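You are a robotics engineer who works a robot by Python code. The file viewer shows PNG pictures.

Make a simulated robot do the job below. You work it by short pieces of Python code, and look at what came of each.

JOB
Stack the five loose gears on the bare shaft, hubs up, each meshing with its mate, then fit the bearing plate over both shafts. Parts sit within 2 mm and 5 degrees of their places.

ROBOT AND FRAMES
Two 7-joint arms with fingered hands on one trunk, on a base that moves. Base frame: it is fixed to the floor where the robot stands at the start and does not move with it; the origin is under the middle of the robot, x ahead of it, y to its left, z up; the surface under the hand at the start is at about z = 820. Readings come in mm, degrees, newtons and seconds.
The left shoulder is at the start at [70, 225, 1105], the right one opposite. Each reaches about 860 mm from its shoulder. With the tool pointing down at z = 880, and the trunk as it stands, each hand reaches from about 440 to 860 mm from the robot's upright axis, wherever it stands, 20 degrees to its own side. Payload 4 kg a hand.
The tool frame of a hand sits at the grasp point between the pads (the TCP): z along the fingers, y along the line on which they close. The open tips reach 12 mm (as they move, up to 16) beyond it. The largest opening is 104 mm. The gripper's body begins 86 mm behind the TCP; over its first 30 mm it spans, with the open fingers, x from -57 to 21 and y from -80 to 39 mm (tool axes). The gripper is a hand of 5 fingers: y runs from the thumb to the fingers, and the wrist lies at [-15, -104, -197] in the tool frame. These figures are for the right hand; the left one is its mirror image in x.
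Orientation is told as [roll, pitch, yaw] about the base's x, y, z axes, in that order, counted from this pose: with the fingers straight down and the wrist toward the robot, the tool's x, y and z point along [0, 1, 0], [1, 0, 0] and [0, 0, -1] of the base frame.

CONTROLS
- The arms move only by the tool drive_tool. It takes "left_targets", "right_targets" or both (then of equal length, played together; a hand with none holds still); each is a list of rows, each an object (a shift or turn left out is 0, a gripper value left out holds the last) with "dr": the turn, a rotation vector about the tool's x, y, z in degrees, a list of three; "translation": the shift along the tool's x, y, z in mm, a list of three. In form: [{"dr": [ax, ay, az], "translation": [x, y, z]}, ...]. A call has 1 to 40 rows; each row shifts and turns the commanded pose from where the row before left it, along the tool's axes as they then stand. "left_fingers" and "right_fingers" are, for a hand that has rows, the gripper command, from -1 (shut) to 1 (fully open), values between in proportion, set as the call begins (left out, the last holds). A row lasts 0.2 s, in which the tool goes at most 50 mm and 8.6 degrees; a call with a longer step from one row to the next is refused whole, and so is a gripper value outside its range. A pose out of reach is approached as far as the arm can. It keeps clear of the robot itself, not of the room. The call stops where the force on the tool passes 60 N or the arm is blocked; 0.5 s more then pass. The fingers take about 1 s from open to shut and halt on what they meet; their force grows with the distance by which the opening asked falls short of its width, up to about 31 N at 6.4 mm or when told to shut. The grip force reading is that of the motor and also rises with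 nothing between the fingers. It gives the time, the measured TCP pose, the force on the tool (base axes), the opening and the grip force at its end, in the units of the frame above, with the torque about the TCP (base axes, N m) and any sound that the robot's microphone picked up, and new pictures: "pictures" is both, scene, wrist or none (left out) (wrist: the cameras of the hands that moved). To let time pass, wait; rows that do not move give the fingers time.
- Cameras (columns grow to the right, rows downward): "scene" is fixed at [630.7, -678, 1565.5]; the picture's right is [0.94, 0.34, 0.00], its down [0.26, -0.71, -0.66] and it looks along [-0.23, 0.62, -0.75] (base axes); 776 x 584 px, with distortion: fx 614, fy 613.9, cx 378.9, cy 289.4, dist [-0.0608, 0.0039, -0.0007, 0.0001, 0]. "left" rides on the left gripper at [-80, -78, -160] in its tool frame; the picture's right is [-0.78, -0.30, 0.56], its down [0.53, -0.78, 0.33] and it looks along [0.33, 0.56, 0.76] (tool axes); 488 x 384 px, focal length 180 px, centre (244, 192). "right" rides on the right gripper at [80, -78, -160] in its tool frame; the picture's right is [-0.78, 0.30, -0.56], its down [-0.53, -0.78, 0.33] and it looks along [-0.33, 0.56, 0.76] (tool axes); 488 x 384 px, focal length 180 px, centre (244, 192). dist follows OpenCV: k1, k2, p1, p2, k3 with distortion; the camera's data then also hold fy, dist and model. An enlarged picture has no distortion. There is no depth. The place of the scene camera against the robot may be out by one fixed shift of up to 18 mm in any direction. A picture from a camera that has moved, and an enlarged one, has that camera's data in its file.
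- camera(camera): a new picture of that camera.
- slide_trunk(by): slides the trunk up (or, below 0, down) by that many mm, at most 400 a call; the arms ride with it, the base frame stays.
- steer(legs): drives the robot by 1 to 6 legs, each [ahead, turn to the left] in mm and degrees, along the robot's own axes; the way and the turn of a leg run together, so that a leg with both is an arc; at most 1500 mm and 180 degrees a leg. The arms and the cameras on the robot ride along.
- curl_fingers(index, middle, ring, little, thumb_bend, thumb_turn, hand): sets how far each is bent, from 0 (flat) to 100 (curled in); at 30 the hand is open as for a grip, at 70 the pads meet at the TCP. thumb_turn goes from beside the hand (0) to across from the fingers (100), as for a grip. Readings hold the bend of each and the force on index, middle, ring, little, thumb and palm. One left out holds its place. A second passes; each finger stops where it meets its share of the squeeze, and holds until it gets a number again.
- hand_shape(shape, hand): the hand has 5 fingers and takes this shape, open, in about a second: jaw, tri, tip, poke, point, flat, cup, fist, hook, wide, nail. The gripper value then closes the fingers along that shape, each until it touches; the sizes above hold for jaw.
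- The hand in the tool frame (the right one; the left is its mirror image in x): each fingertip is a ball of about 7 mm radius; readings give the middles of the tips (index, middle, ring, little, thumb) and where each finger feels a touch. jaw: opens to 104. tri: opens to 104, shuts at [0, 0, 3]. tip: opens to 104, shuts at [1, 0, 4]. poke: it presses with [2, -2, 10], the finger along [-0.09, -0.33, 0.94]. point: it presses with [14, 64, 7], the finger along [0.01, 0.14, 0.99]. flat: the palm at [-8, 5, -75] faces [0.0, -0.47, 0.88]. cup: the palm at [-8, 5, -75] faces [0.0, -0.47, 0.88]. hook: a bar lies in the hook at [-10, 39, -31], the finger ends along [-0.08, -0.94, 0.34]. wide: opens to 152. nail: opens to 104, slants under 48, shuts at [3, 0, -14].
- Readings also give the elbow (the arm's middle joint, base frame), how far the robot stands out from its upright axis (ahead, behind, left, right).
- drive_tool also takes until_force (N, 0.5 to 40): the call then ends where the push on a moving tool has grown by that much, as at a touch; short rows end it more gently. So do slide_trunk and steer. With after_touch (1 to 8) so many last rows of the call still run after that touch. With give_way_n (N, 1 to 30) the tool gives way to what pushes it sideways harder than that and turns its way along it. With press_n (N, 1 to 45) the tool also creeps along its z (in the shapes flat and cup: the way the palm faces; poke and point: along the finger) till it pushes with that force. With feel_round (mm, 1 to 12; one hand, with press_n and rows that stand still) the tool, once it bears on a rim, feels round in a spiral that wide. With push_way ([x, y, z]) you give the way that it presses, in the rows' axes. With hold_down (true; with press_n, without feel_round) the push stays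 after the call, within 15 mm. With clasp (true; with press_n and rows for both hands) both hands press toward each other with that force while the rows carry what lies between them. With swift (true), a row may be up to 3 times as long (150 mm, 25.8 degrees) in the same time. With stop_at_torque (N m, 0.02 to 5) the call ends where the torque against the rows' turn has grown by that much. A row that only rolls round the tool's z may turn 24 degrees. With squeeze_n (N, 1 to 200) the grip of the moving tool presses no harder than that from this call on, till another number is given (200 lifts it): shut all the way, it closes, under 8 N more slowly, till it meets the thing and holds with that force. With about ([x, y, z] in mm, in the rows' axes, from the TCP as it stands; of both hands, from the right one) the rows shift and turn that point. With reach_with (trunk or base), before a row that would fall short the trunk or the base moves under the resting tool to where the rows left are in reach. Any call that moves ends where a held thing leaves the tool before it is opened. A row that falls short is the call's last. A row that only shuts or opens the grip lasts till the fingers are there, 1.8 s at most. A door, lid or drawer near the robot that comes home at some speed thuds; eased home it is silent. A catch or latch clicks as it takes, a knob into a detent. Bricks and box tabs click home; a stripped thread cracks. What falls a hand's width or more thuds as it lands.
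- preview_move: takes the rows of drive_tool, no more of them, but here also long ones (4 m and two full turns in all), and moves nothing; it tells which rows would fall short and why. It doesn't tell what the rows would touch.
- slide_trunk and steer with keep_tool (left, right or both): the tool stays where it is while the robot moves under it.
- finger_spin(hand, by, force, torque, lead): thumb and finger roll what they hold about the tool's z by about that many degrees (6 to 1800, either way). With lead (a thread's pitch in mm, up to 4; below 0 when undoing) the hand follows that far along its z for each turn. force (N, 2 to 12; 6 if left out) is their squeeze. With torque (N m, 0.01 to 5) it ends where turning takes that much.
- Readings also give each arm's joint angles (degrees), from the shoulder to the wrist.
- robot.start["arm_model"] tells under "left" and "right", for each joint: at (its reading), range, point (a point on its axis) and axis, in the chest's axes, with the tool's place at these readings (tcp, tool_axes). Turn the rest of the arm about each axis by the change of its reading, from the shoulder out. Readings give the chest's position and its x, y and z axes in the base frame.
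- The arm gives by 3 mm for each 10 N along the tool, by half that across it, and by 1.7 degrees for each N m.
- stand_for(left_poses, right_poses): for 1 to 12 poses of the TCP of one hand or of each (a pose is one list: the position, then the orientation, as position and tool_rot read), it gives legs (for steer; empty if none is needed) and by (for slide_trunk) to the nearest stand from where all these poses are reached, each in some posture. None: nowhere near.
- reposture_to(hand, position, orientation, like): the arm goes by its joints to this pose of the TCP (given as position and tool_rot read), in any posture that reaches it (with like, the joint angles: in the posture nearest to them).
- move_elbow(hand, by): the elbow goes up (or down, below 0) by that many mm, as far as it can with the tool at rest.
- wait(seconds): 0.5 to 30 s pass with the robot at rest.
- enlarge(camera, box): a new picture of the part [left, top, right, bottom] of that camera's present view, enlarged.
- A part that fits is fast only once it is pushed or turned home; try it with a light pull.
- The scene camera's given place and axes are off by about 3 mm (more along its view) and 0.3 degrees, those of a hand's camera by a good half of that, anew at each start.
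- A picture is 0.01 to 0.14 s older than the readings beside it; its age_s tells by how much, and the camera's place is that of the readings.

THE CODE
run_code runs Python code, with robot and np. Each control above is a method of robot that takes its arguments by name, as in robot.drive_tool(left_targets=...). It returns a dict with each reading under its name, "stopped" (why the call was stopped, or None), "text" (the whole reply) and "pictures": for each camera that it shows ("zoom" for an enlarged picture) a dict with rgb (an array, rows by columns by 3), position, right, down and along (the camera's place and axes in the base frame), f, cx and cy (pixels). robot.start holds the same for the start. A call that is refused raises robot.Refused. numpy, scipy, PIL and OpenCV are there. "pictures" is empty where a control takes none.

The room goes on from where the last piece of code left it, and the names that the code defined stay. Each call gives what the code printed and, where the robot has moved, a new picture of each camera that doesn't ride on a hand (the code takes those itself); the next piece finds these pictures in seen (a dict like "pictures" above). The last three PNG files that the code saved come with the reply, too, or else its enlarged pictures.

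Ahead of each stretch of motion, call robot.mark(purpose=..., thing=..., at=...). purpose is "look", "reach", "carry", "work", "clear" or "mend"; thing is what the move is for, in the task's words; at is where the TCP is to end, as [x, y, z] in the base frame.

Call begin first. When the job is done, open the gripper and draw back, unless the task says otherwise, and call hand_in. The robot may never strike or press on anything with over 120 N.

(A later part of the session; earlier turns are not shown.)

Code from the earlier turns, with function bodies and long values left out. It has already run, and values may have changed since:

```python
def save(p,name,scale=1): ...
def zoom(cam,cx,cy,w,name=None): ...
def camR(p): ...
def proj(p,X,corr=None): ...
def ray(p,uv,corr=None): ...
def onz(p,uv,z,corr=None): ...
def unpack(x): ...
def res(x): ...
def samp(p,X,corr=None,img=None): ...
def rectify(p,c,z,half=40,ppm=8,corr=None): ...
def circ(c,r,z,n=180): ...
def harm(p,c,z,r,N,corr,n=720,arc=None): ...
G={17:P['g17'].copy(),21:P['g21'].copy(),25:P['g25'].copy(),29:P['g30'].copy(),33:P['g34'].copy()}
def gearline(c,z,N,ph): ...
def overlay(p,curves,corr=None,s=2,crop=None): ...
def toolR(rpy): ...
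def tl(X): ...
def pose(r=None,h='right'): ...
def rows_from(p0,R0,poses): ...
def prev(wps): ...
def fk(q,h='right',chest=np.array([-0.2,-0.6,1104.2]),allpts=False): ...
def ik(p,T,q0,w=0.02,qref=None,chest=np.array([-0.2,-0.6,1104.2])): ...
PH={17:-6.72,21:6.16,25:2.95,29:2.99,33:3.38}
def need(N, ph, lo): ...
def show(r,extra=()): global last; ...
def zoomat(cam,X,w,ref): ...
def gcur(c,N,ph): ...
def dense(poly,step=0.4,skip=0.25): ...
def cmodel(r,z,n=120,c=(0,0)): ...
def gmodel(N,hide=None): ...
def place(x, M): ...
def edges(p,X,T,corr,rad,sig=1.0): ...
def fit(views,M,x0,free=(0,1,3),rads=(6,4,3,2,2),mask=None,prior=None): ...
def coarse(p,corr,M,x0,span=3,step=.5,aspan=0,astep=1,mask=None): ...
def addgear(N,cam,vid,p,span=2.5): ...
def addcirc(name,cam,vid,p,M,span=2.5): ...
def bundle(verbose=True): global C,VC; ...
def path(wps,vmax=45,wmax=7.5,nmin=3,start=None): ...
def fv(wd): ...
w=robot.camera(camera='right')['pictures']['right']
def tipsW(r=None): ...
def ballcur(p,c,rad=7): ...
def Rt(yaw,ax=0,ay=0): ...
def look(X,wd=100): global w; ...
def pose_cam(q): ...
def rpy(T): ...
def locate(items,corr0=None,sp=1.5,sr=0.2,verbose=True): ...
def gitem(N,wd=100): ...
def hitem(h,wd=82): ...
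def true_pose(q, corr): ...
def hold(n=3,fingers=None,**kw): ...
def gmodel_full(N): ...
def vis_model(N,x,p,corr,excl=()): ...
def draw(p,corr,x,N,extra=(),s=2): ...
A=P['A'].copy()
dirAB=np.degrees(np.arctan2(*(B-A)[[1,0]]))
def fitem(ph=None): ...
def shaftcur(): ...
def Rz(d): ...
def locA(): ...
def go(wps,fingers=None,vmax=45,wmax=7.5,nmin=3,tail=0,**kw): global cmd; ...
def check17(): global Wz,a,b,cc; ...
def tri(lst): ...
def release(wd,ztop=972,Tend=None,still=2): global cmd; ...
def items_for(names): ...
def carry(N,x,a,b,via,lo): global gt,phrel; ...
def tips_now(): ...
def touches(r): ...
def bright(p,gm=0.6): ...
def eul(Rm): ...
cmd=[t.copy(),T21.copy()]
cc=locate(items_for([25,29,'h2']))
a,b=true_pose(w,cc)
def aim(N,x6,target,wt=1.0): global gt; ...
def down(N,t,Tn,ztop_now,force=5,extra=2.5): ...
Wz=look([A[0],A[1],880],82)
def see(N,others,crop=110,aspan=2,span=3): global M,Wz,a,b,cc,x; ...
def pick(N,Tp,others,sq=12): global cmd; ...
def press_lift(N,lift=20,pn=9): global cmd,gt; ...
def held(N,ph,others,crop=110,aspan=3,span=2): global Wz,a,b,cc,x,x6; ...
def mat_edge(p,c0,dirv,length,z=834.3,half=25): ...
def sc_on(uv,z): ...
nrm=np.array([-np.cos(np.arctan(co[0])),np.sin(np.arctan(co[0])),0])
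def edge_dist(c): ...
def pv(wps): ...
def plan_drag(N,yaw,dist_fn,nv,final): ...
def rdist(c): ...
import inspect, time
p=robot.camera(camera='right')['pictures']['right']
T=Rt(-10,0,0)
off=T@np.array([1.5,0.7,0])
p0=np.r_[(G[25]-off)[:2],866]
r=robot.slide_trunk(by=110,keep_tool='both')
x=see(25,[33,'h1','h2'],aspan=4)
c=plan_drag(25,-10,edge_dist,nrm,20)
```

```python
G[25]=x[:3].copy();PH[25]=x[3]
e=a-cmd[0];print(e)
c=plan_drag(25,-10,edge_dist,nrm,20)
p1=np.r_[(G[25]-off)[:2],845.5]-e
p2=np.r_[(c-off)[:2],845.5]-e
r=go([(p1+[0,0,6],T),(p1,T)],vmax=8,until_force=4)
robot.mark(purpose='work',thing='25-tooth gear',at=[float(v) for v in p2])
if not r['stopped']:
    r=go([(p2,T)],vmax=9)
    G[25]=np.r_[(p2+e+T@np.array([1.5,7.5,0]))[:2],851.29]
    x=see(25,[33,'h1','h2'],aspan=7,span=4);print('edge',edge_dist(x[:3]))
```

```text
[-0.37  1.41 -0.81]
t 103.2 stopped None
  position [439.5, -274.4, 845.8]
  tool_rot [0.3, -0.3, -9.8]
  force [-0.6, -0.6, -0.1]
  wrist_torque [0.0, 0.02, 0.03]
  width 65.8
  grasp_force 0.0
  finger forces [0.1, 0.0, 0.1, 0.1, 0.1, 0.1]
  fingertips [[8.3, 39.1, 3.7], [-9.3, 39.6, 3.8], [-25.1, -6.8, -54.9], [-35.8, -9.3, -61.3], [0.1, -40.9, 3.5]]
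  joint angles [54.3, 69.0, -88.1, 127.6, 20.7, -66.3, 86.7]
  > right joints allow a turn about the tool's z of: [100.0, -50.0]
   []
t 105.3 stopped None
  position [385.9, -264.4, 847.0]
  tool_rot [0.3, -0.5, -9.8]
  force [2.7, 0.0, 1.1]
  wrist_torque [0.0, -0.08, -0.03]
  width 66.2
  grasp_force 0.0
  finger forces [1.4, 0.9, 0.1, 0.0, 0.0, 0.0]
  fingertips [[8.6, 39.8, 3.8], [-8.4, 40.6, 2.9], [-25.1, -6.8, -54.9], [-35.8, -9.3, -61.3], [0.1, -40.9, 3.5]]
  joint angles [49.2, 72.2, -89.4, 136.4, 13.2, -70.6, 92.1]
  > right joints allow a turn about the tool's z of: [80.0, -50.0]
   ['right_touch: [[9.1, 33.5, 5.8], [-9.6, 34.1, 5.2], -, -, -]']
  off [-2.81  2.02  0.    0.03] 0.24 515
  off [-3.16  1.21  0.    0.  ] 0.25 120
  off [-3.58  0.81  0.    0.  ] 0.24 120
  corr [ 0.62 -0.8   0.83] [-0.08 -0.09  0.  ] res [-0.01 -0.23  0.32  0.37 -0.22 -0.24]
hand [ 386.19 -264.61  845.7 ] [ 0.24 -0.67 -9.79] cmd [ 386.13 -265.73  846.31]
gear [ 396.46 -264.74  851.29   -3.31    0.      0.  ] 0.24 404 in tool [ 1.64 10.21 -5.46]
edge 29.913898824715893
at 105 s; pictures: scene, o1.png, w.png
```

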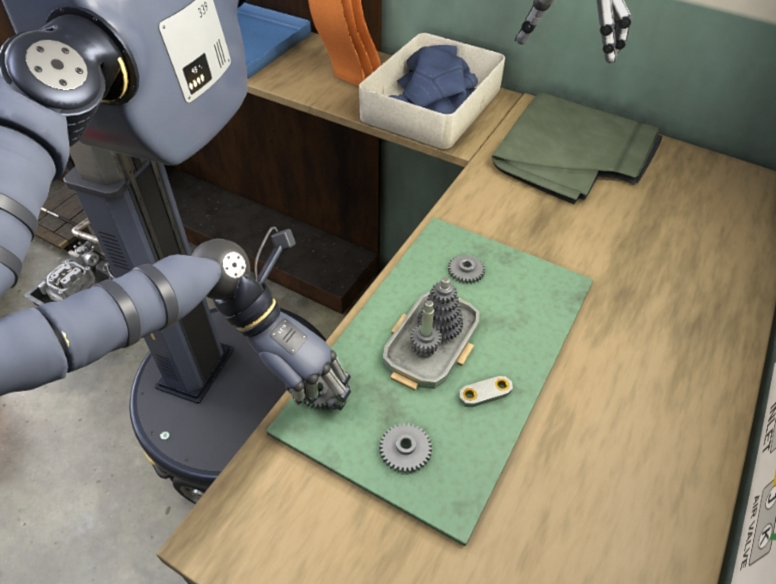

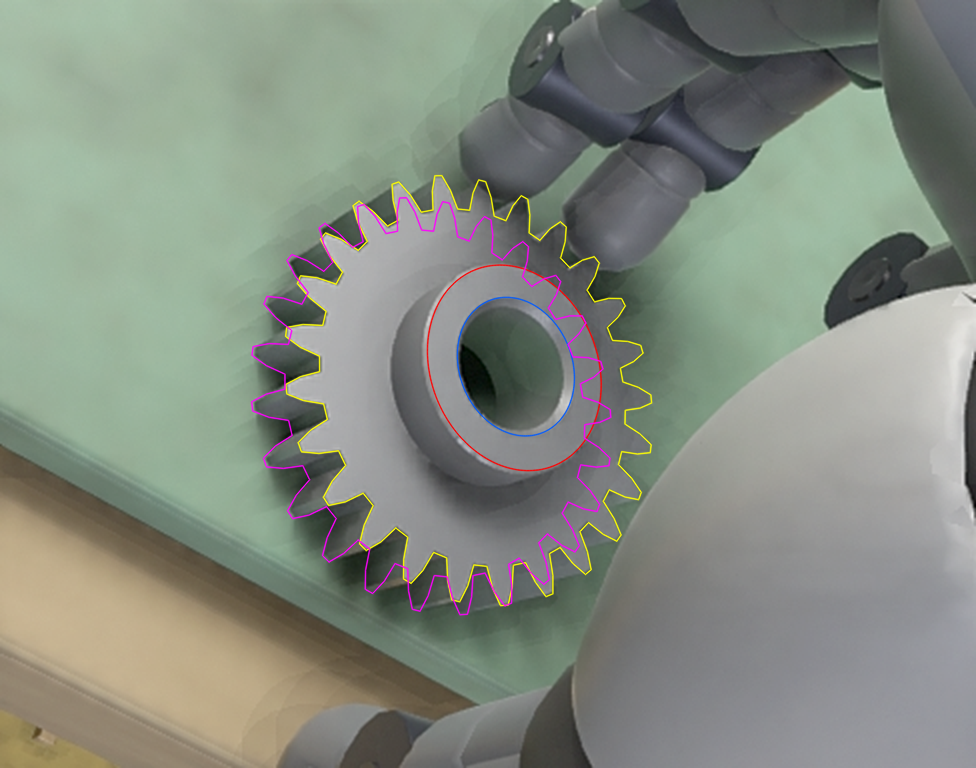

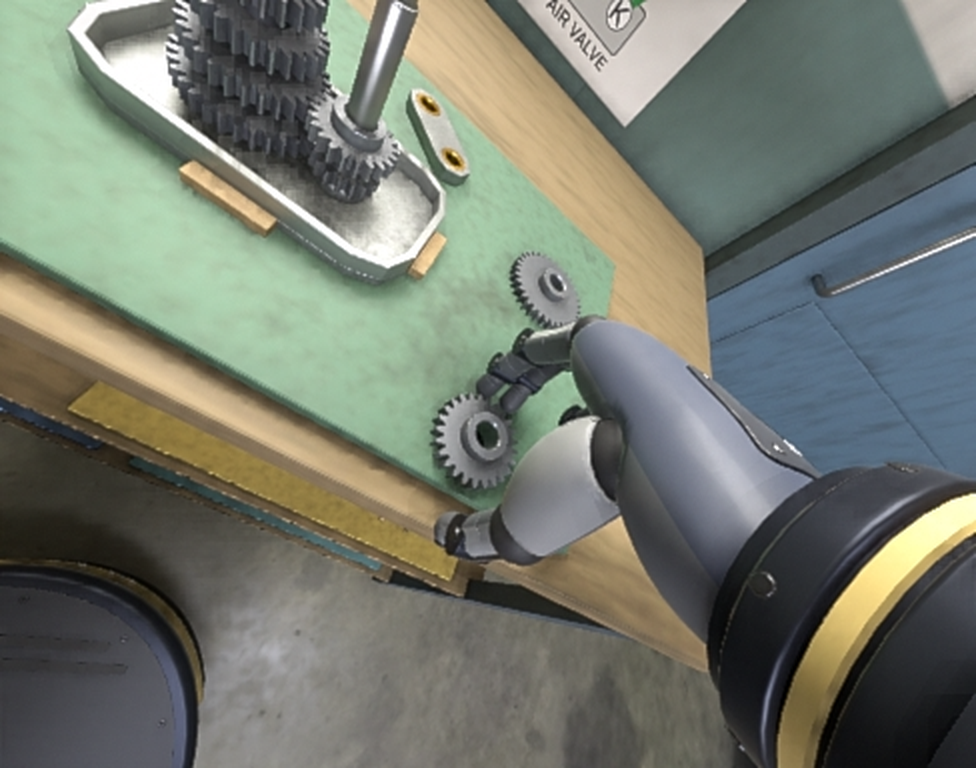

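```python
G[25]=x[:3].copy();PH[25]=x[3]
e=a-cmd[0]
T5=Rt(-10,-5,0)
p3=np.r_[cmd[0][:2],841.7-e[2]]
robot.mark(purpose='reach',thing='25-tooth gear',at=[float(v) for v in p3])
r=go([(p3,T5)],vmax=3,wmax=2,nmin=3,until_force=4)
if not r['stopped']:
    r=hold(6,fingers=-1,squeeze_n=8);touches(r)
    G[25]=np.r_[(cmd[0]+e+T@np.array([1.5,1.5,0]))[:2],851.29]
    x=see(25,[33,'h1','h2'],aspan=5,span=4);print('edge',edge_dist(x[:3]))
```

```text
t 106.6 stopped None
  position [386.0, -265.7, 841.4]
  tool_rot [0.2, -5.2, -9.7]
  force [0.2, -0.1, 1.1]
  wrist_torque [-0.01, -0.01, -0.02]
  width 65.5
  grasp_force 0.0
  finger forces [1.3, 0.4, 0.1, 0.1, 0.1, 0.1]
  fingertips [[8.0, 38.5, 4.4], [-9.4, 39.6, 3.5], [-25.1, -6.8, -54.9], [-35.8, -9.3, -61.3], [0.1, -40.9, 3.5]]
  joint angles [45.9, 71.9, -90.7, 136.8, 3.6, -71.2, 96.1]
  > right joints allow a turn about the tool's z of: [80.0, -50.0]
   ['right_touch: [[7.7, 34.5, 2.4], [-8.9, 32.3, 3.6], -, -, -]']
t 109.7 stopped None
  position [384.4, -265.1, 840.5]
  tool_rot [0.3, -5.1, -9.7]
  force [-1.3, 0.1, 0.2]
  wrist_torque [0.0, 0.04, -0.02]
  width 51.3
  grasp_force 8.3
  finger forces [0.6, 4.6, 0.0, 0.1, 6.7, 0.0]
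  fingertips [[8.0, 38.5, 4.4], [-8.5, 37.1, 4.4], [-26.0, -6.4, -63.6], [-35.4, -7.0, -69.6], [-0.4, -24.2, 3.4]]
  joint angles [46.0, 71.9, -90.7, 136.8, 3.9, -71.2, 96.0]
  > right joints allow a turn about the tool's z of: [80.0, -50.0]
    ['right_touch: [[9.0, 32.4, 4.7], [-7.7, 32.2, 3.1], -, -, [1.0, -19.9, 4.2]]'] [45.0, 47.0, 100.0, 100.0, 57.0, 100.0]
  off [ 0.4  -0.57  0.    0.19] 0.08 525
  off [0.43 0.04 0.   0.  ] 0.25 120
  off [0.22 0.   0.   0.  ] 0.26 120
  corr [ 0.4  -0.21 -0.56] [-0.03  0.04 -0.05] res [-0.3  -0.2   0.3   0.54 -0.07 -0.39]
hand [ 385.25 -264.77  841.13] [ 0.24 -5.03 -9.75] cmd [ 386.13 -265.73  842.31]
gear [ 391.97 -262.29  851.29    0.48    0.      0.  ] 0.32 235 in tool [ 3.63  7.07 -9.56]
edge 25.058019203104344
at 110 s; pictures: scene, o1.png, w.png
```

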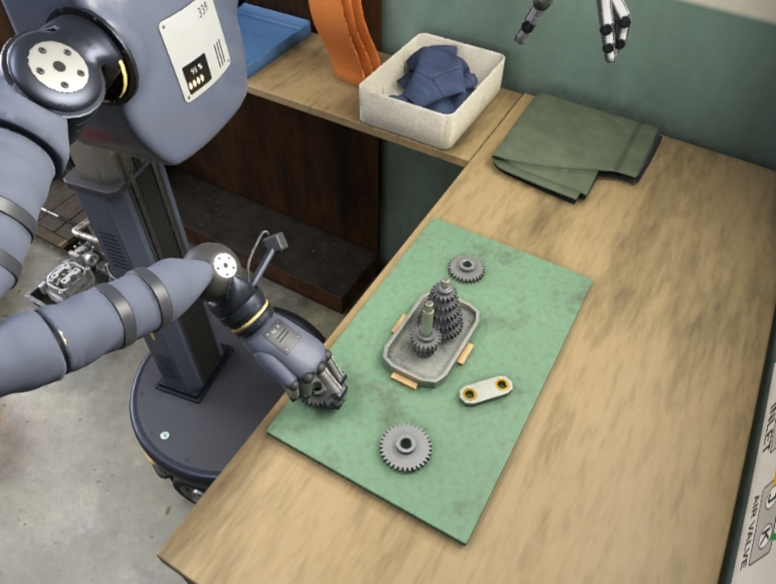

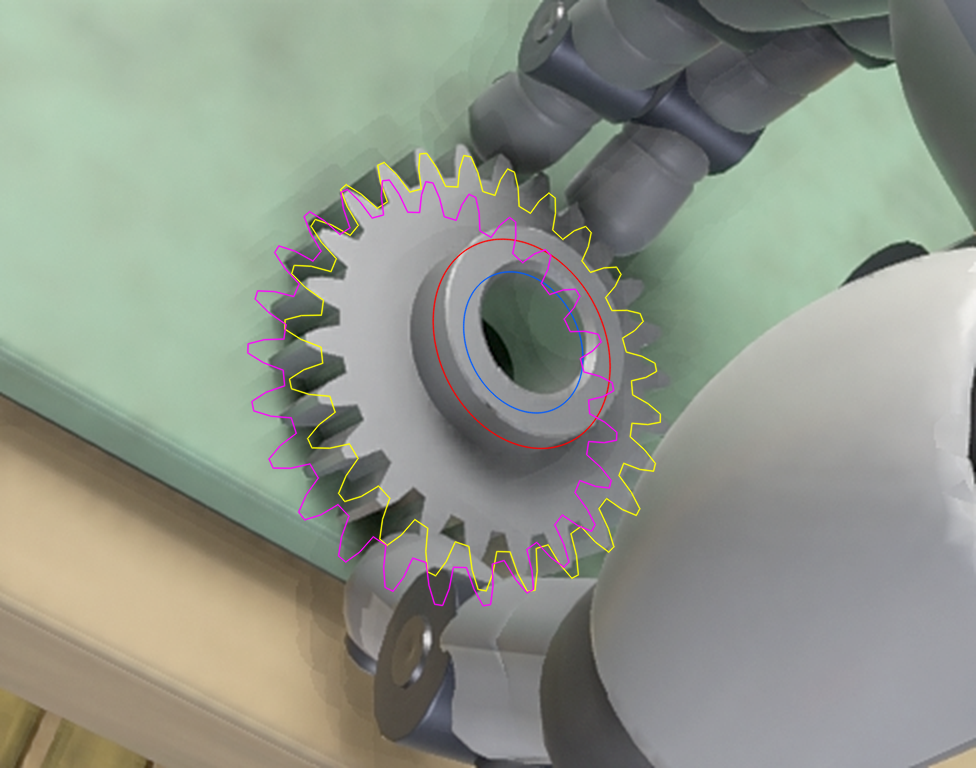

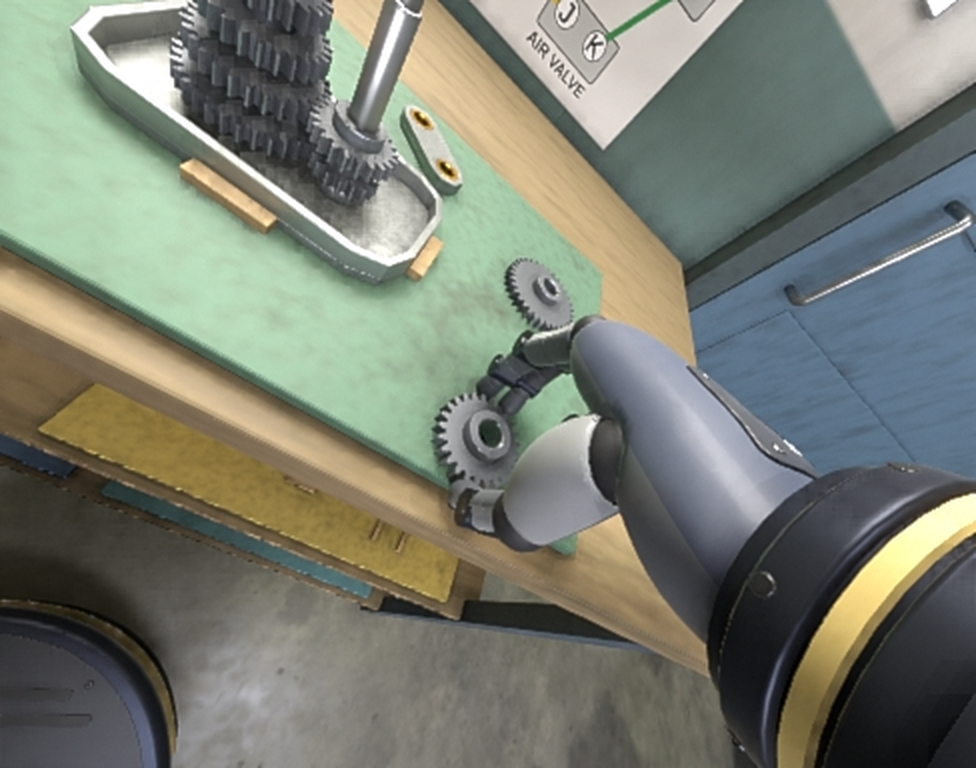

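```python
Wb=bright(Wz,.7)
best=None
for dz in (0,2,4):
  for ty in (0,5,10,-5):
    x0=np.r_[G[25][:2]+[5,0],851.29+dz,-3.3,0,ty];M=vis_model(25,x0,Wb,cc)
    x1=coarse(Wb,cc,M,x0,span=5,aspan=4)
    x6,m,n=fit([(Wb,cc)],M,x1,free=range(6),rads=(5,4,3,2,2,2))
    print(dz,ty,x6,round(m,2),n)
    if best is None or n/(m+.1)>best[0]: best=(n/(m+.1),x6.copy())
x6=best[1];print(x6,'in tool',b.T@(x6[:3]-a),'edge',edge_dist(x6[:3]))
save(draw(Wb,cc,x6,25),'o1.png');save(Wb,'o2.png',1)
```

```text
0 0 [ 394.77 -264.56  850.62   -6.95    0.02    0.21] 0.16 374
0 5 [ 396.09 -265.44  847.84   -6.39    2.78    4.36] 0.53 315
0 10 [ 395.59 -264.73  848.66   -6.76    1.74    5.32] 0.49 308
0 -5 [ 394.77 -264.56  850.62   -6.95    0.02    0.21] 0.17 374
2 0 [ 394.77 -264.56  850.62   -6.94    0.02    0.21] 0.17 374
2 5 [ 394.76 -264.56  850.63   -6.95    0.02    0.22] 0.16 375
2 10 [ 395.37 -264.33  849.05   -6.66    1.46    5.74] 0.45 295
2 -5 [ 394.77 -264.56  850.62   -6.95    0.02    0.21] 0.16 374
4 0 [ 394.77 -264.56  850.62   -6.95    0.02    0.21] 0.17 374
4 5 [ 394.77 -264.56  850.62   -6.95    0.02    0.21] 0.17 373
4 10 [ 395.34 -264.3   849.1    -6.69    1.43    5.83] 0.43 295
4 -5 [ 394.76 -264.55  850.63   -6.95    0.02    0.21] 0.16 374
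[ 394.76 -264.56  850.63   -6.95    0.02    0.22] in tool [ 1.86 10.14 -8.63] edge 28.205143242363825
at 110 s; pictures: o1.png, o2.png
```

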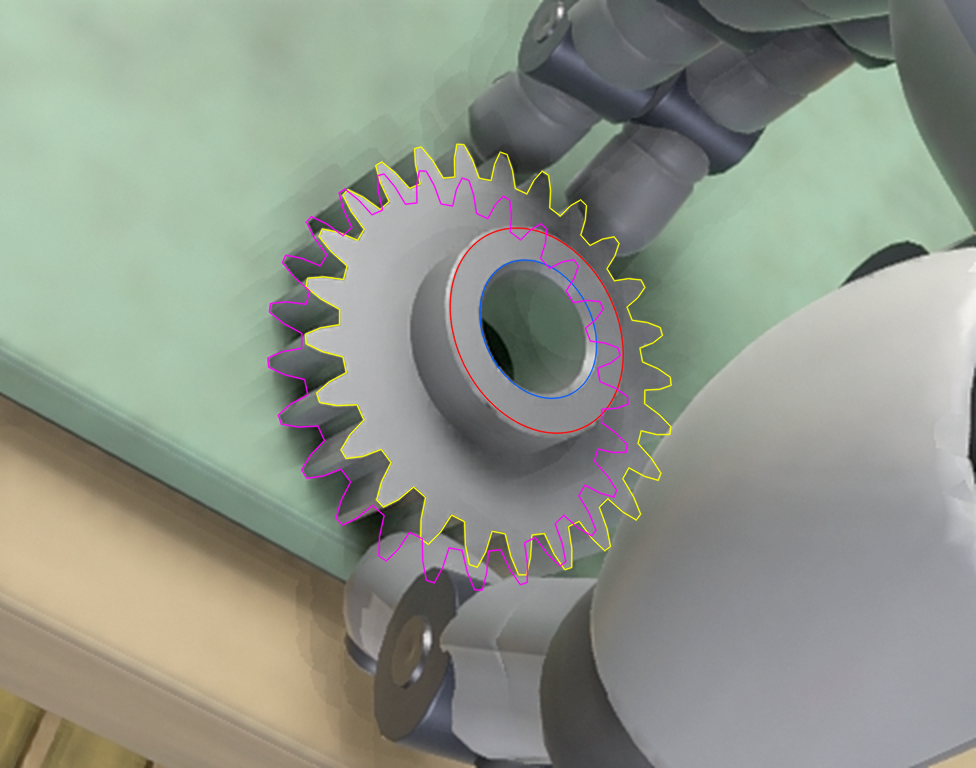

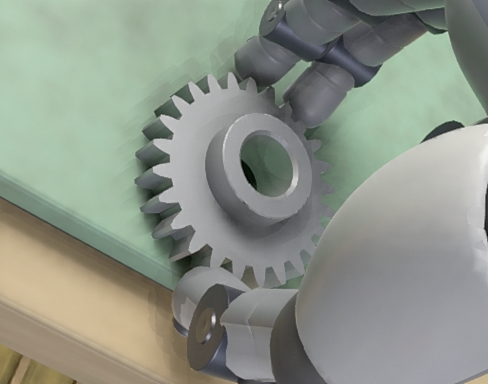

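```python
p4=cmd[0]+np.r_[nrm[:2]*3,0]
robot.mark(purpose='carry',thing='25-tooth gear',at=[float(A[0]-9),float(A[1]),890.])
r=go([(p4,T5)],vmax=1,nmin=4,tail=2,fingers=-1,squeeze_n=14);touches(r)
gt=np.array([1.9,9.5,-8.7])
x,x6=held(25,-7,[33,'h1','h2'],aspan=4,span=3)
```

```text
t 111.0 stopped None
  position [383.0, -264.5, 840.7]
  tool_rot [0.3, -5.2, -9.7]
  force [-0.6, 0.1, -0.7]
  wrist_torque [0.0, -0.02, 0.02]
  width 49.7
  grasp_force 14.1
  finger forces [3.3, 8.1, 0.1, 0.0, 11.8, 0.0]
  fingertips [[8.0, 38.5, 4.4], [-8.5, 35.8, 4.1], [-25.0, -4.0, -64.9], [-37.7, -4.8, -70.4], [0.6, -22.5, 2.0]]
  joint angles [45.8, 72.0, -90.7, 137.1, 3.6, -71.5, 96.1]
  > right joints allow a turn about the tool's z of: [80.0, -50.0]
   ['right_touch: [[9.0, 33.4, 3.5], [-8.3, 32.5, 3.1], -, -, [1.0, -19.3, 2.8]]']
    ['right_touch: [[9.0, 33.4, 3.5], [-8.3, 32.5, 3.1], -, -, [1.0, -19.3, 2.8]]'] [45.0, 48.0, 100.0, 100.0, 57.0, 100.0]
  off [-1.75 -0.21  0.    0.12] 0.21 532
  off [-2.06 -0.36  0.    0.  ] 0.25 120
  off [-2.42 -0.64  0.    0.  ] 0.25 120
  corr [0.78 0.16 0.16] [-0.1   0.02 -0.02] res [-0.23 -0.21  0.33  0.37 -0.15 -0.27]
hand [ 384.02 -264.32  841.18] [ 0.19 -5.2  -9.76] cmd [ 383.18 -265.21  842.31] [ -0.  -5. -10.]
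gear [ 393.72 -263.66  850.72   -7.4     0.      0.  ] 0.21 378 in tool [ 2.33 10.27 -8.63] to A [120.64 118.45] turn 1.0409312808570155
6dof [ 393.71 -263.61  850.76   -7.49   -0.65   -0.19] 0.15 376 in tool [ 2.37 10.26 -8.67]
at 111 s; pictures: scene, o2.png, o1.png
```

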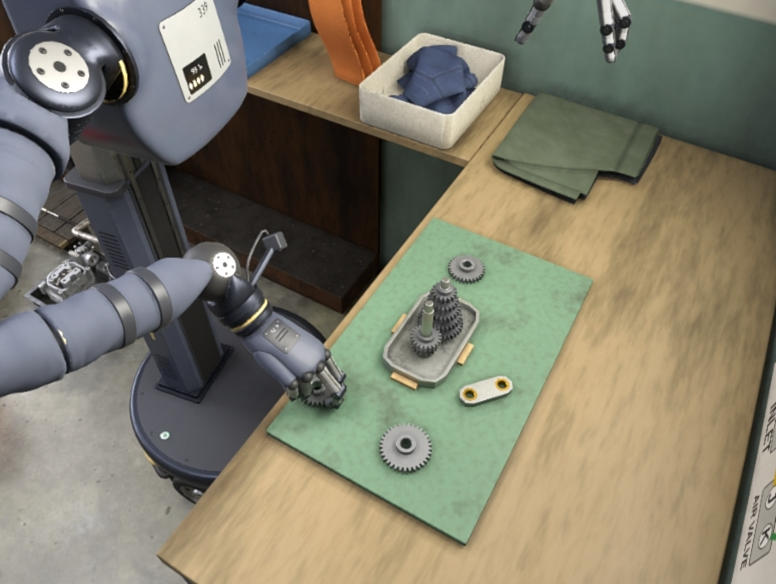

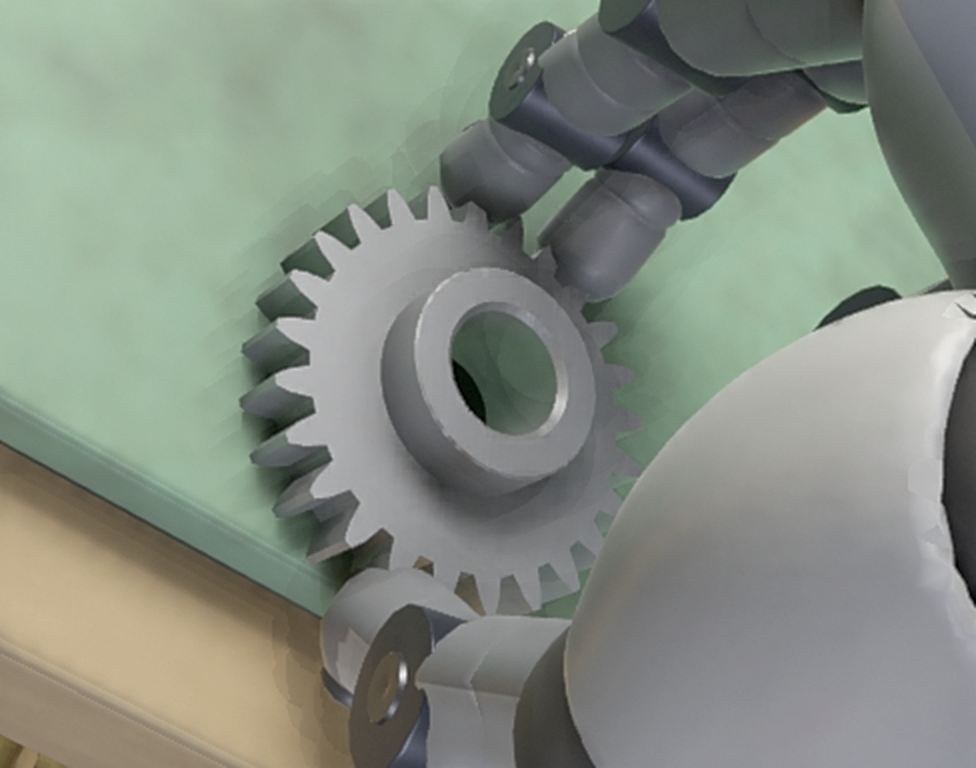

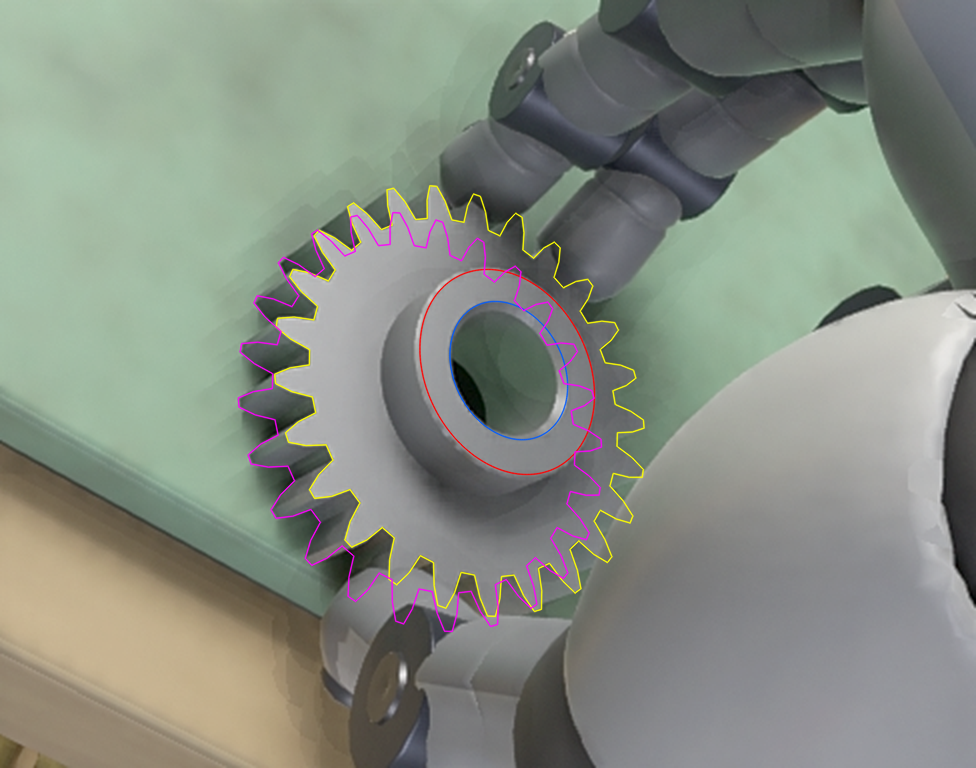

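```python
gt=b.T@(x6[:3]-a)
r=go([(cmd[0]+[0,0,22],T5)],vmax=6,nmin=5);touches(r)
x,x6=held(25,-7.4,[33,'h1','h2'],aspan=4,span=3)
```

```text
t 112.3 stopped None
  position [383.3, -265.3, 864.4]
  tool_rot [0.3, -5.2, -9.7]
  force [0.4, -0.3, -1.8]
  wrist_torque [-0.01, 0.02, 0.02]
  width 49.7
  grasp_force 13.4
  finger forces [3.3, 8.0, 0.0, 0.0, 12.0, 0.1]
  fingertips [[8.0, 38.5, 4.4], [-8.5, 35.8, 4.1], [-25.0, -4.0, -64.9], [-37.7, -4.8, -70.4], [0.6, -22.5, 2.0]]
  joint angles [47.5, 73.6, -88.9, 140.2, 7.1, -73.1, 94.3]
  > right joints allow a turn about the tool's z of: [80.0, -50.0]
   ['right_touch: [[9.9, 34.2, 4.5], [-8.2, 32.0, 2.6], -, -, [0.2, -18.9, 2.6]]']
    ['right_touch: [[9.9, 34.2, 4.5], [-8.2, 32.0, 2.6], -, -, [0.2, -18.9, 2.6]]'] [45.0, 48.0, 100.0, 100.0, 57.0, 100.0]
  off [-3.53  1.19  0.    0.05] 0.24 476
  off [-3.78  0.65  0.    0.  ] 0.24 120
  off [-4.23  0.3   0.    0.  ] 0.24 120
  corr [ 1.52 -0.41  0.49] [-0.11 -0.07 -0.01] res [-0.18 -0.42  0.33  0.43 -0.12 -0.21]
hand [ 383.28 -264.21  863.4 ] [ 0.28 -5.21 -9.73] cmd [ 383.18 -265.21  864.31] [ -0.  -5. -10.]
gear [ 392.88 -263.37  872.98   -7.28    0.      0.  ] 0.26 397 in tool [ 2.5  10.15 -8.68] to A [121.49 118.16] turn 0.925301771578197
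6dof [ 393.   -263.42  872.78   -7.49   -1.01   -0.16] 0.24 394 in tool [ 2.46 10.26 -8.47]
at 112 s; pictures: scene, o2.png, o1.png
```

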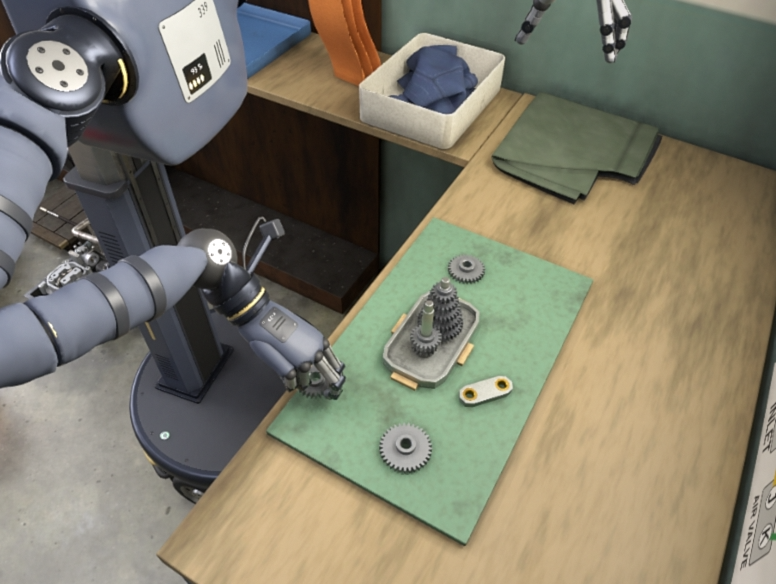

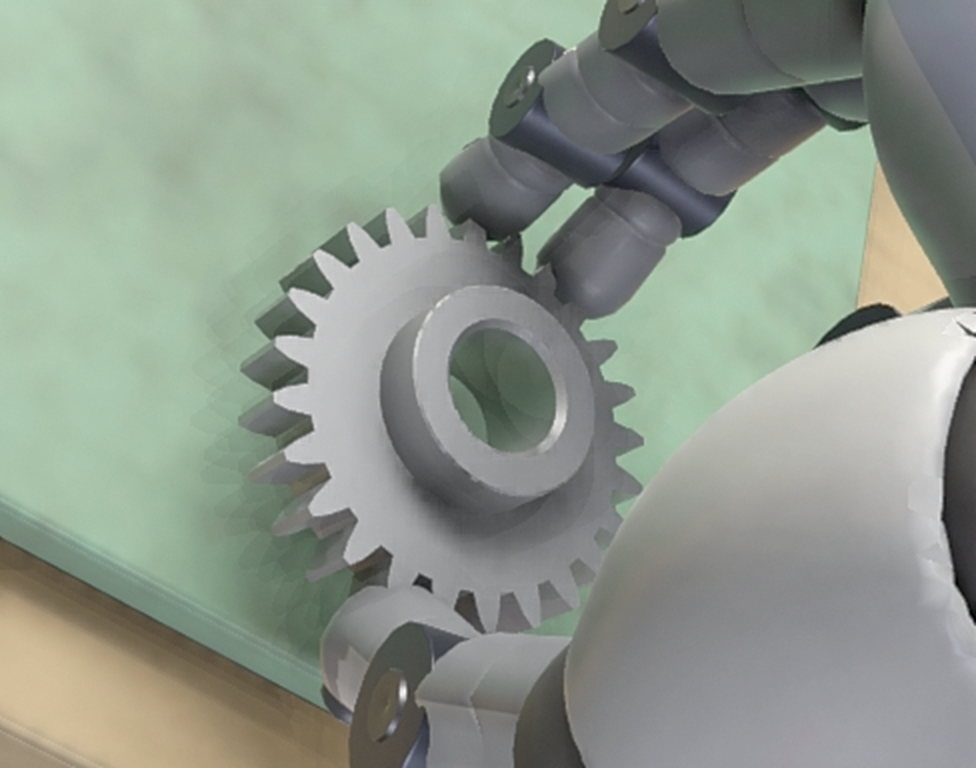

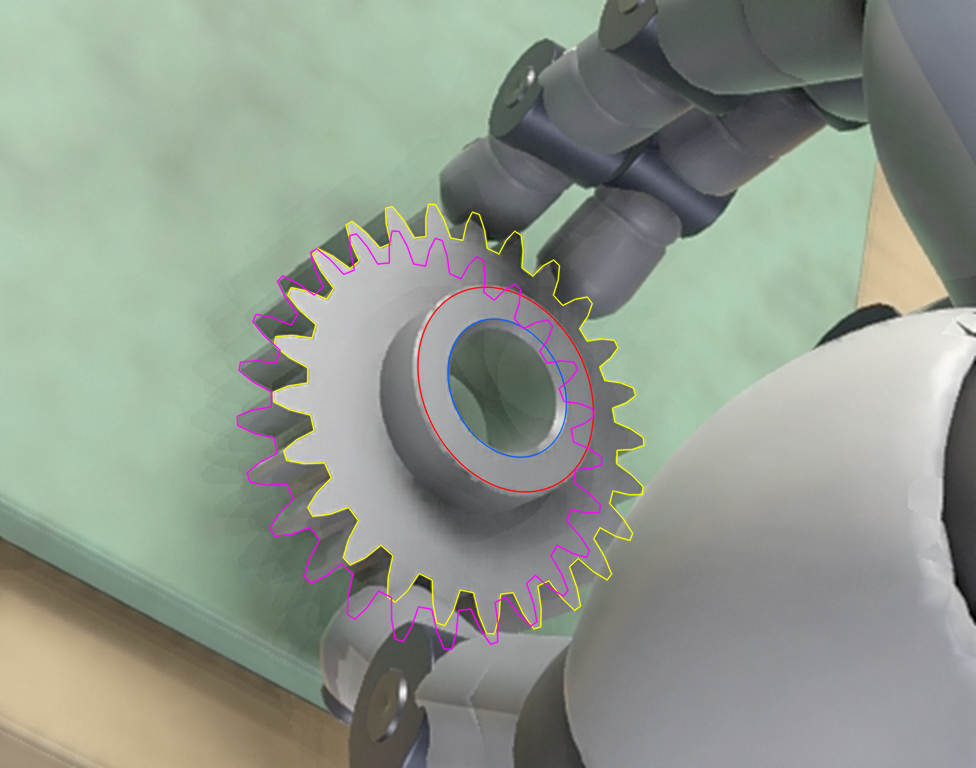

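```python
t,Tn=aim(25,x6,[A[0],A[1],972.3],wt=0.8)
robot.mark(purpose='carry',thing='25-tooth gear',at=[float(t[0]),float(t[1]),float(t[2]-73)])
mid1=np.array([cmd[0][0]+30,cmd[0][1]+25,935.]);mid2=np.array([t[0]-45,t[1]-40,t[2]+12])
r=go([(mid1,T5),(mid2,Tn),(t,Tn)],vmax=28);touches(r)
x,x6=held(25,dirAB,['B',33,'h1','h2'],aspan=3,span=3)
```

```text
turn 1.1351783118962038 hand [ 504.53 -147.06  963.84] [ 0.78 -4.73 -8.93]
t 115.1 stopped None
  position [503.5, -145.6, 964.1]
  tool_rot [0.9, -5.0, -8.8]
  force [0.2, -0.9, -2.2]
  wrist_torque [0.05, 0.03, 0.02]
  width 49.6
  grasp_force 13.6
  finger forces [3.4, 7.9, 0.1, 0.0, 12.5, 0.0]
  fingertips [[8.0, 38.5, 4.4], [-8.5, 35.8, 4.1], [-25.0, -4.0, -64.9], [-37.7, -4.8, -70.4], [0.6, -22.5, 2.0]]
  joint angles [68.1, 45.1, -79.8, 125.8, 32.3, -90.8, 85.7]
  > right joints allow a turn about the tool's z of: [80.0, -250.0]
   ['right_touch: [[8.5, 33.8, 3.7], [-8.2, 31.6, 3.0], -, -, [1.4, -18.8, 3.5]]']
    ['right_touch: [[8.5, 33.8, 3.7], [-8.2, 31.6, 3.0], -, -, [1.4, -18.8, 3.5]]'] [45.0, 48.0, 100.0, 100.0, 57.0, 100.0]
  off [-1.04  1.25  0.   -0.07] 0.25 186
  off [-3.7  -2.6   0.    0.25] 0.27 33
  off [-3.04  1.94  0.    0.  ] 0.29 27
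  off [-1.54  1.42  0.    0.  ] 0.25 120
  corr [ 1.81 -1.91 -6.9 ] [-0.54 -0.46 -0.09] res [-1.7   0.48 -3.75 -2.44  5.13 -0.34  0.26  1.81]
hand [ 506.   -146.98  957.84] [ 0.68 -5.64 -8.69] cmd [ 504.53 -147.06  963.84] [ 0.78 -4.73 -8.93]
gear [ 515.68 -145.84  967.31   80.04    0.      0.  ] 0.29 390 in tool [ 2.69 10.28 -8.47] to A [-1.32  0.63] turn 0.005449999757885848
6dof [ 515.7  -145.84  967.22   79.87   -1.31   -0.76] 0.23 392 in tool [ 2.7  10.29 -8.38]
at 115 s; pictures: scene, o2.png, o1.png
```

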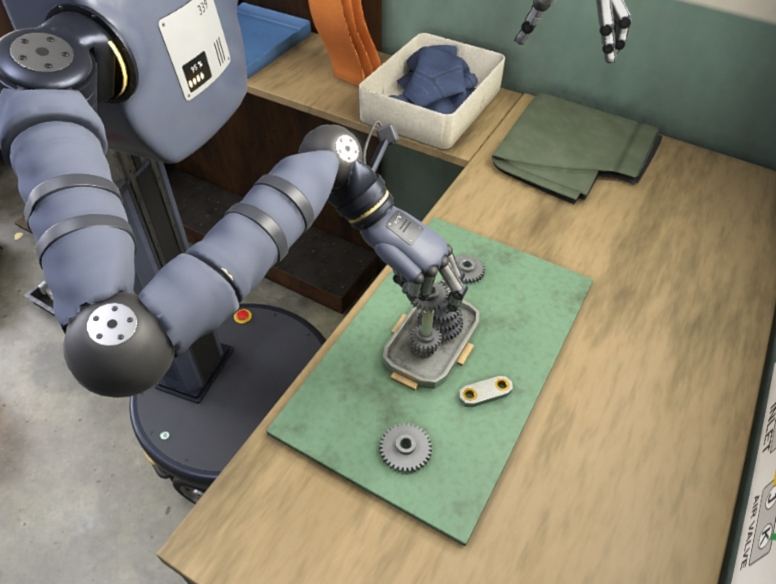

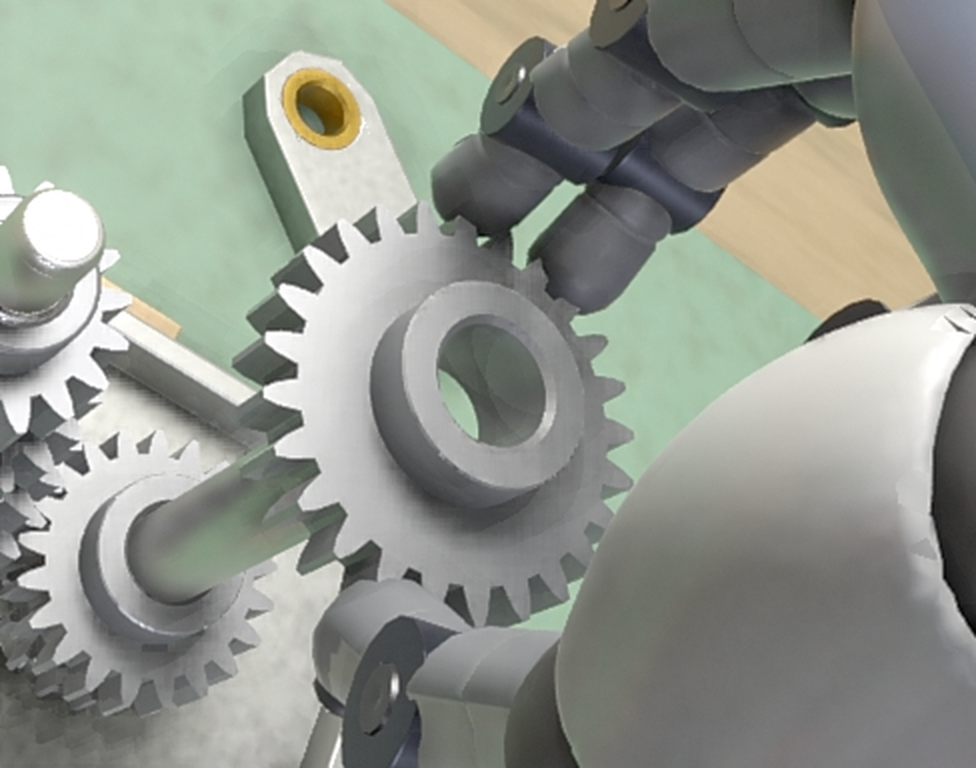

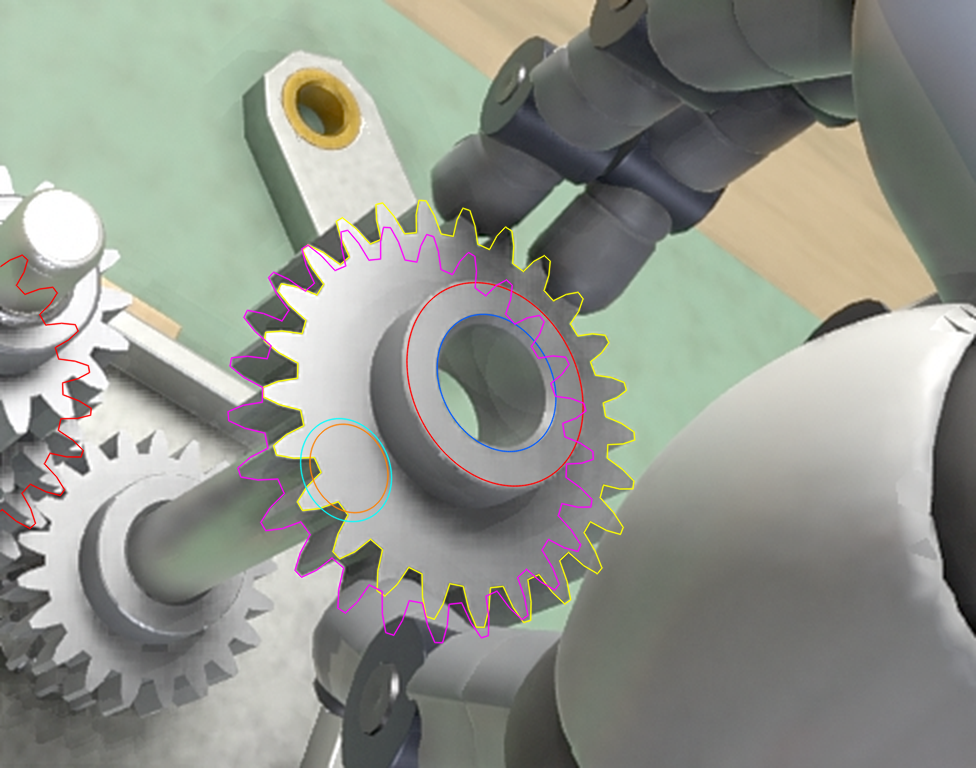

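```python
x,x6=held(25,dirAB,['B',29,'h2'],aspan=3,span=3)
save(w,'w.png',2)
```

```text
off [-1.04  1.25  0.   -0.07] 0.25 186
  off [-1.46  0.3   0.    0.22] 0.25 497
  off [-1.54  1.42  0.    0.  ] 0.26 120
  corr [ 0.15 -1.19  1.  ] [-0.07  0.01 -0.17] res [ 0.24  0.36 -0.03 -0.33 -0.17 -0.11]
hand [ 502.67 -145.47  964.42] [ 0.97 -5.04 -8.85] cmd [ 504.53 -147.06  963.84] [ 0.78 -4.73 -8.93]
gear [ 512.42 -144.42  973.8    79.95    0.      0.  ] 0.26 389 in tool [ 2.68 10.25 -8.47] to A [ 1.95 -0.78] turn 0.09397489650294233
6dof [ 512.44 -144.39  973.76   79.73   -0.94   -0.21] 0.24 392 in tool [ 2.72 10.26 -8.42]
at 115 s; pictures: o2.png, o1.png, w.png
```

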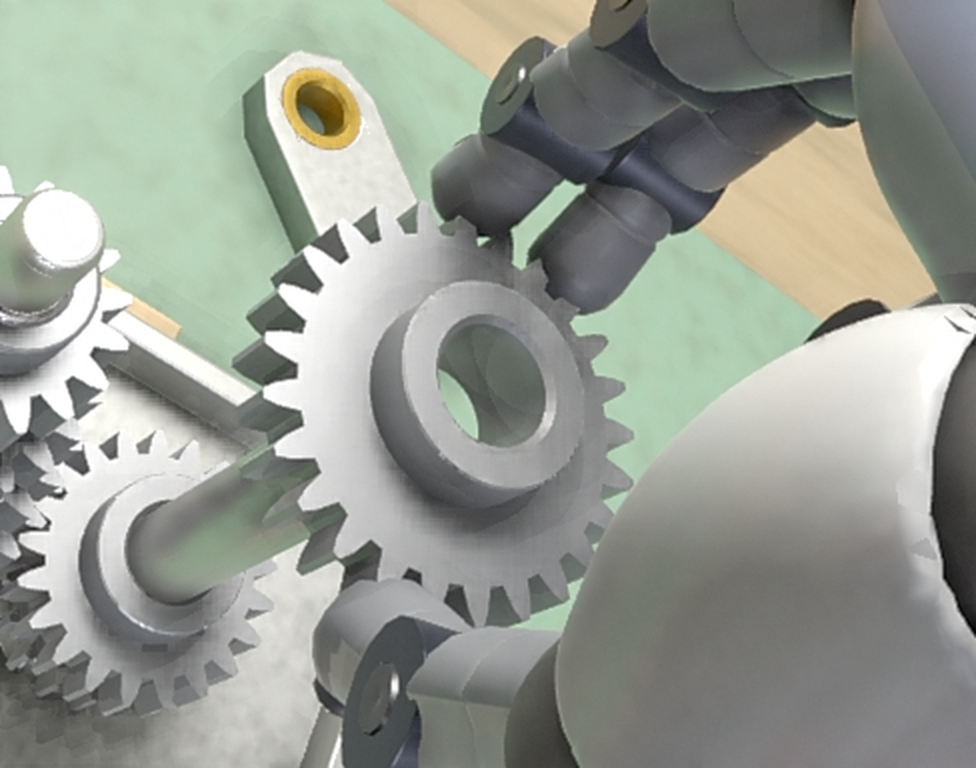

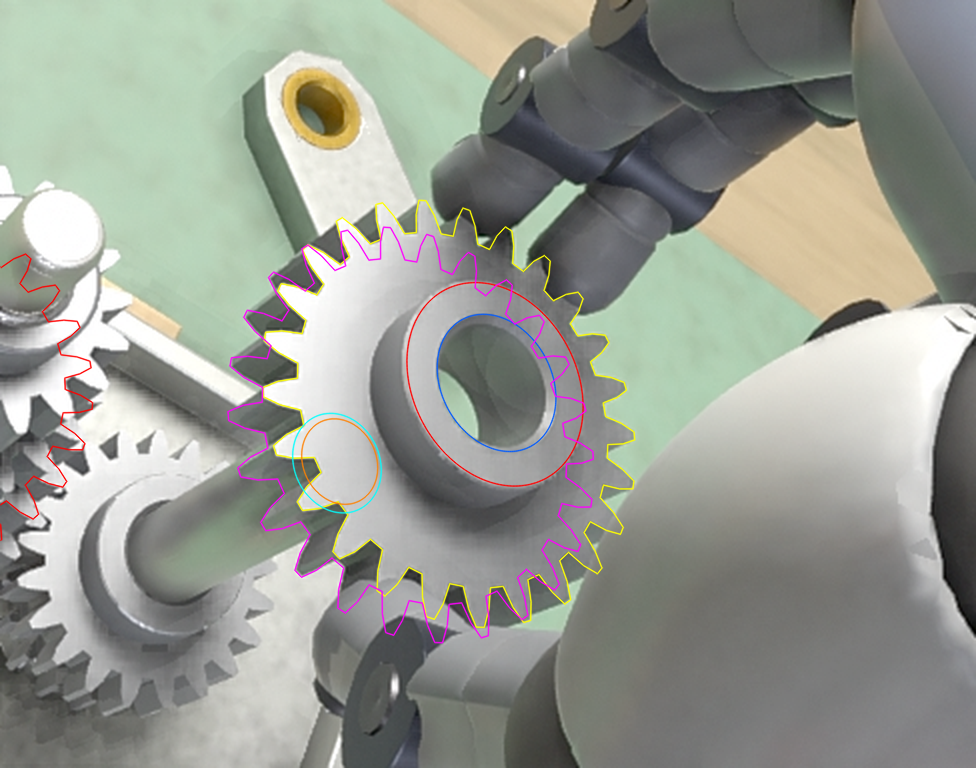

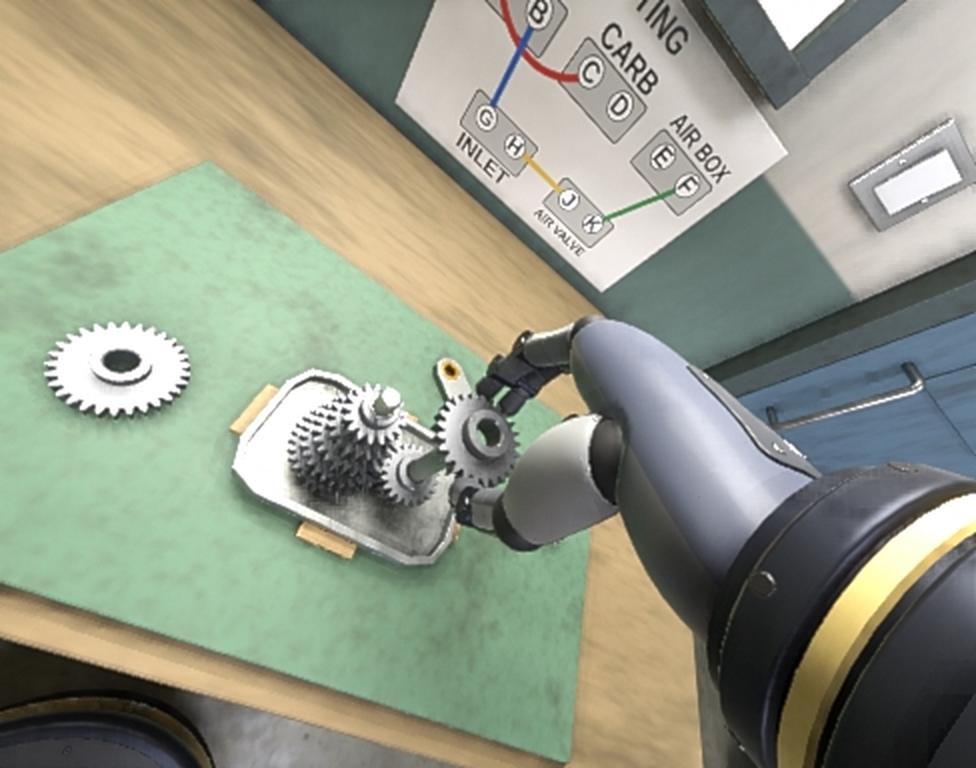

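```python
t,Tn=aim(25,x6,[A[0],A[1],x6[2]],wt=0.5)
robot.mark(purpose='carry',thing='25-tooth gear',at=[float(t[0]),float(t[1]),float(t[2]-(x6[2]-899.1))])
r=down(25,t,Tn,x6[2]);touches(r)
x,x6=held(25,dirAB,['B',29,'h2'],aspan=3,span=3)
```

```text
turn 0.31070888941695785 hand [ 506.45 -147.85  963.85] [ 1.23 -4.56 -8.66]
t 119.3 stopped None
  position [505.5, -146.7, 888.7]
  tool_rot [1.4, -4.9, -8.8]
  force [-1.3, 0.9, 0.7]
  wrist_torque [0.03, 0.06, 0.01]
  width 49.2
  grasp_force 14.4
  finger forces [3.7, 8.8, 0.0, 0.0, 14.6, 0.1]
  fingertips [[7.9, 38.3, 4.0], [-8.5, 35.8, 4.1], [-25.0, -4.0, -64.9], [-37.7, -4.8, -70.4], [-0.3, -22.4, 3.3]]
  joint angles [60.6, 44.6, -84.8, 120.2, 22.3, -82.8, 88.5]
  > right joints allow a turn about the tool's z of: [90.0, -240.0]
   ['right_touch: [[9.5, 32.7, 3.9], [-8.1, 31.4, 2.5], -, -, [-0.1, -18.8, 2.6]]']
    ['right_touch: [[9.5, 32.7, 3.9], [-8.1, 31.4, 2.5], -, -, [-0.1, -18.8, 2.6]]'] [46.0, 48.0, 100.0, 100.0, 57.0, 100.0]
  off [ 0.7   0.22  0.   -0.11] 0.24 182
  off [0.23 0.18 0.   0.22] 0.25 450
  off [0.68 0.23 0.   0.  ] 0.25 120
  corr [-0.59 -0.32 -0.26] [-0.02  0.01 -0.12] res [-0.02  0.22  0.03 -0.16 -0.   -0.08]
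hand [ 505.03 -146.21  888.94] [ 1.54 -4.88 -8.9 ] cmd [ 506.45 -147.85  886.69] [ 1.23 -4.56 -8.66]
gear [ 514.65 -145.33  898.27   79.71    0.      0.  ] 0.24 316 in tool [ 2.59 10.13 -8.43] to A [-0.29  0.12] turn 0.3327170893630438
6dof [ 514.6  -145.31  898.32   79.85    0.16   -0.39] 0.23 317 in tool [ 2.6  10.08 -8.48]
at 119 s; pictures: scene, o2.png, o1.png
```

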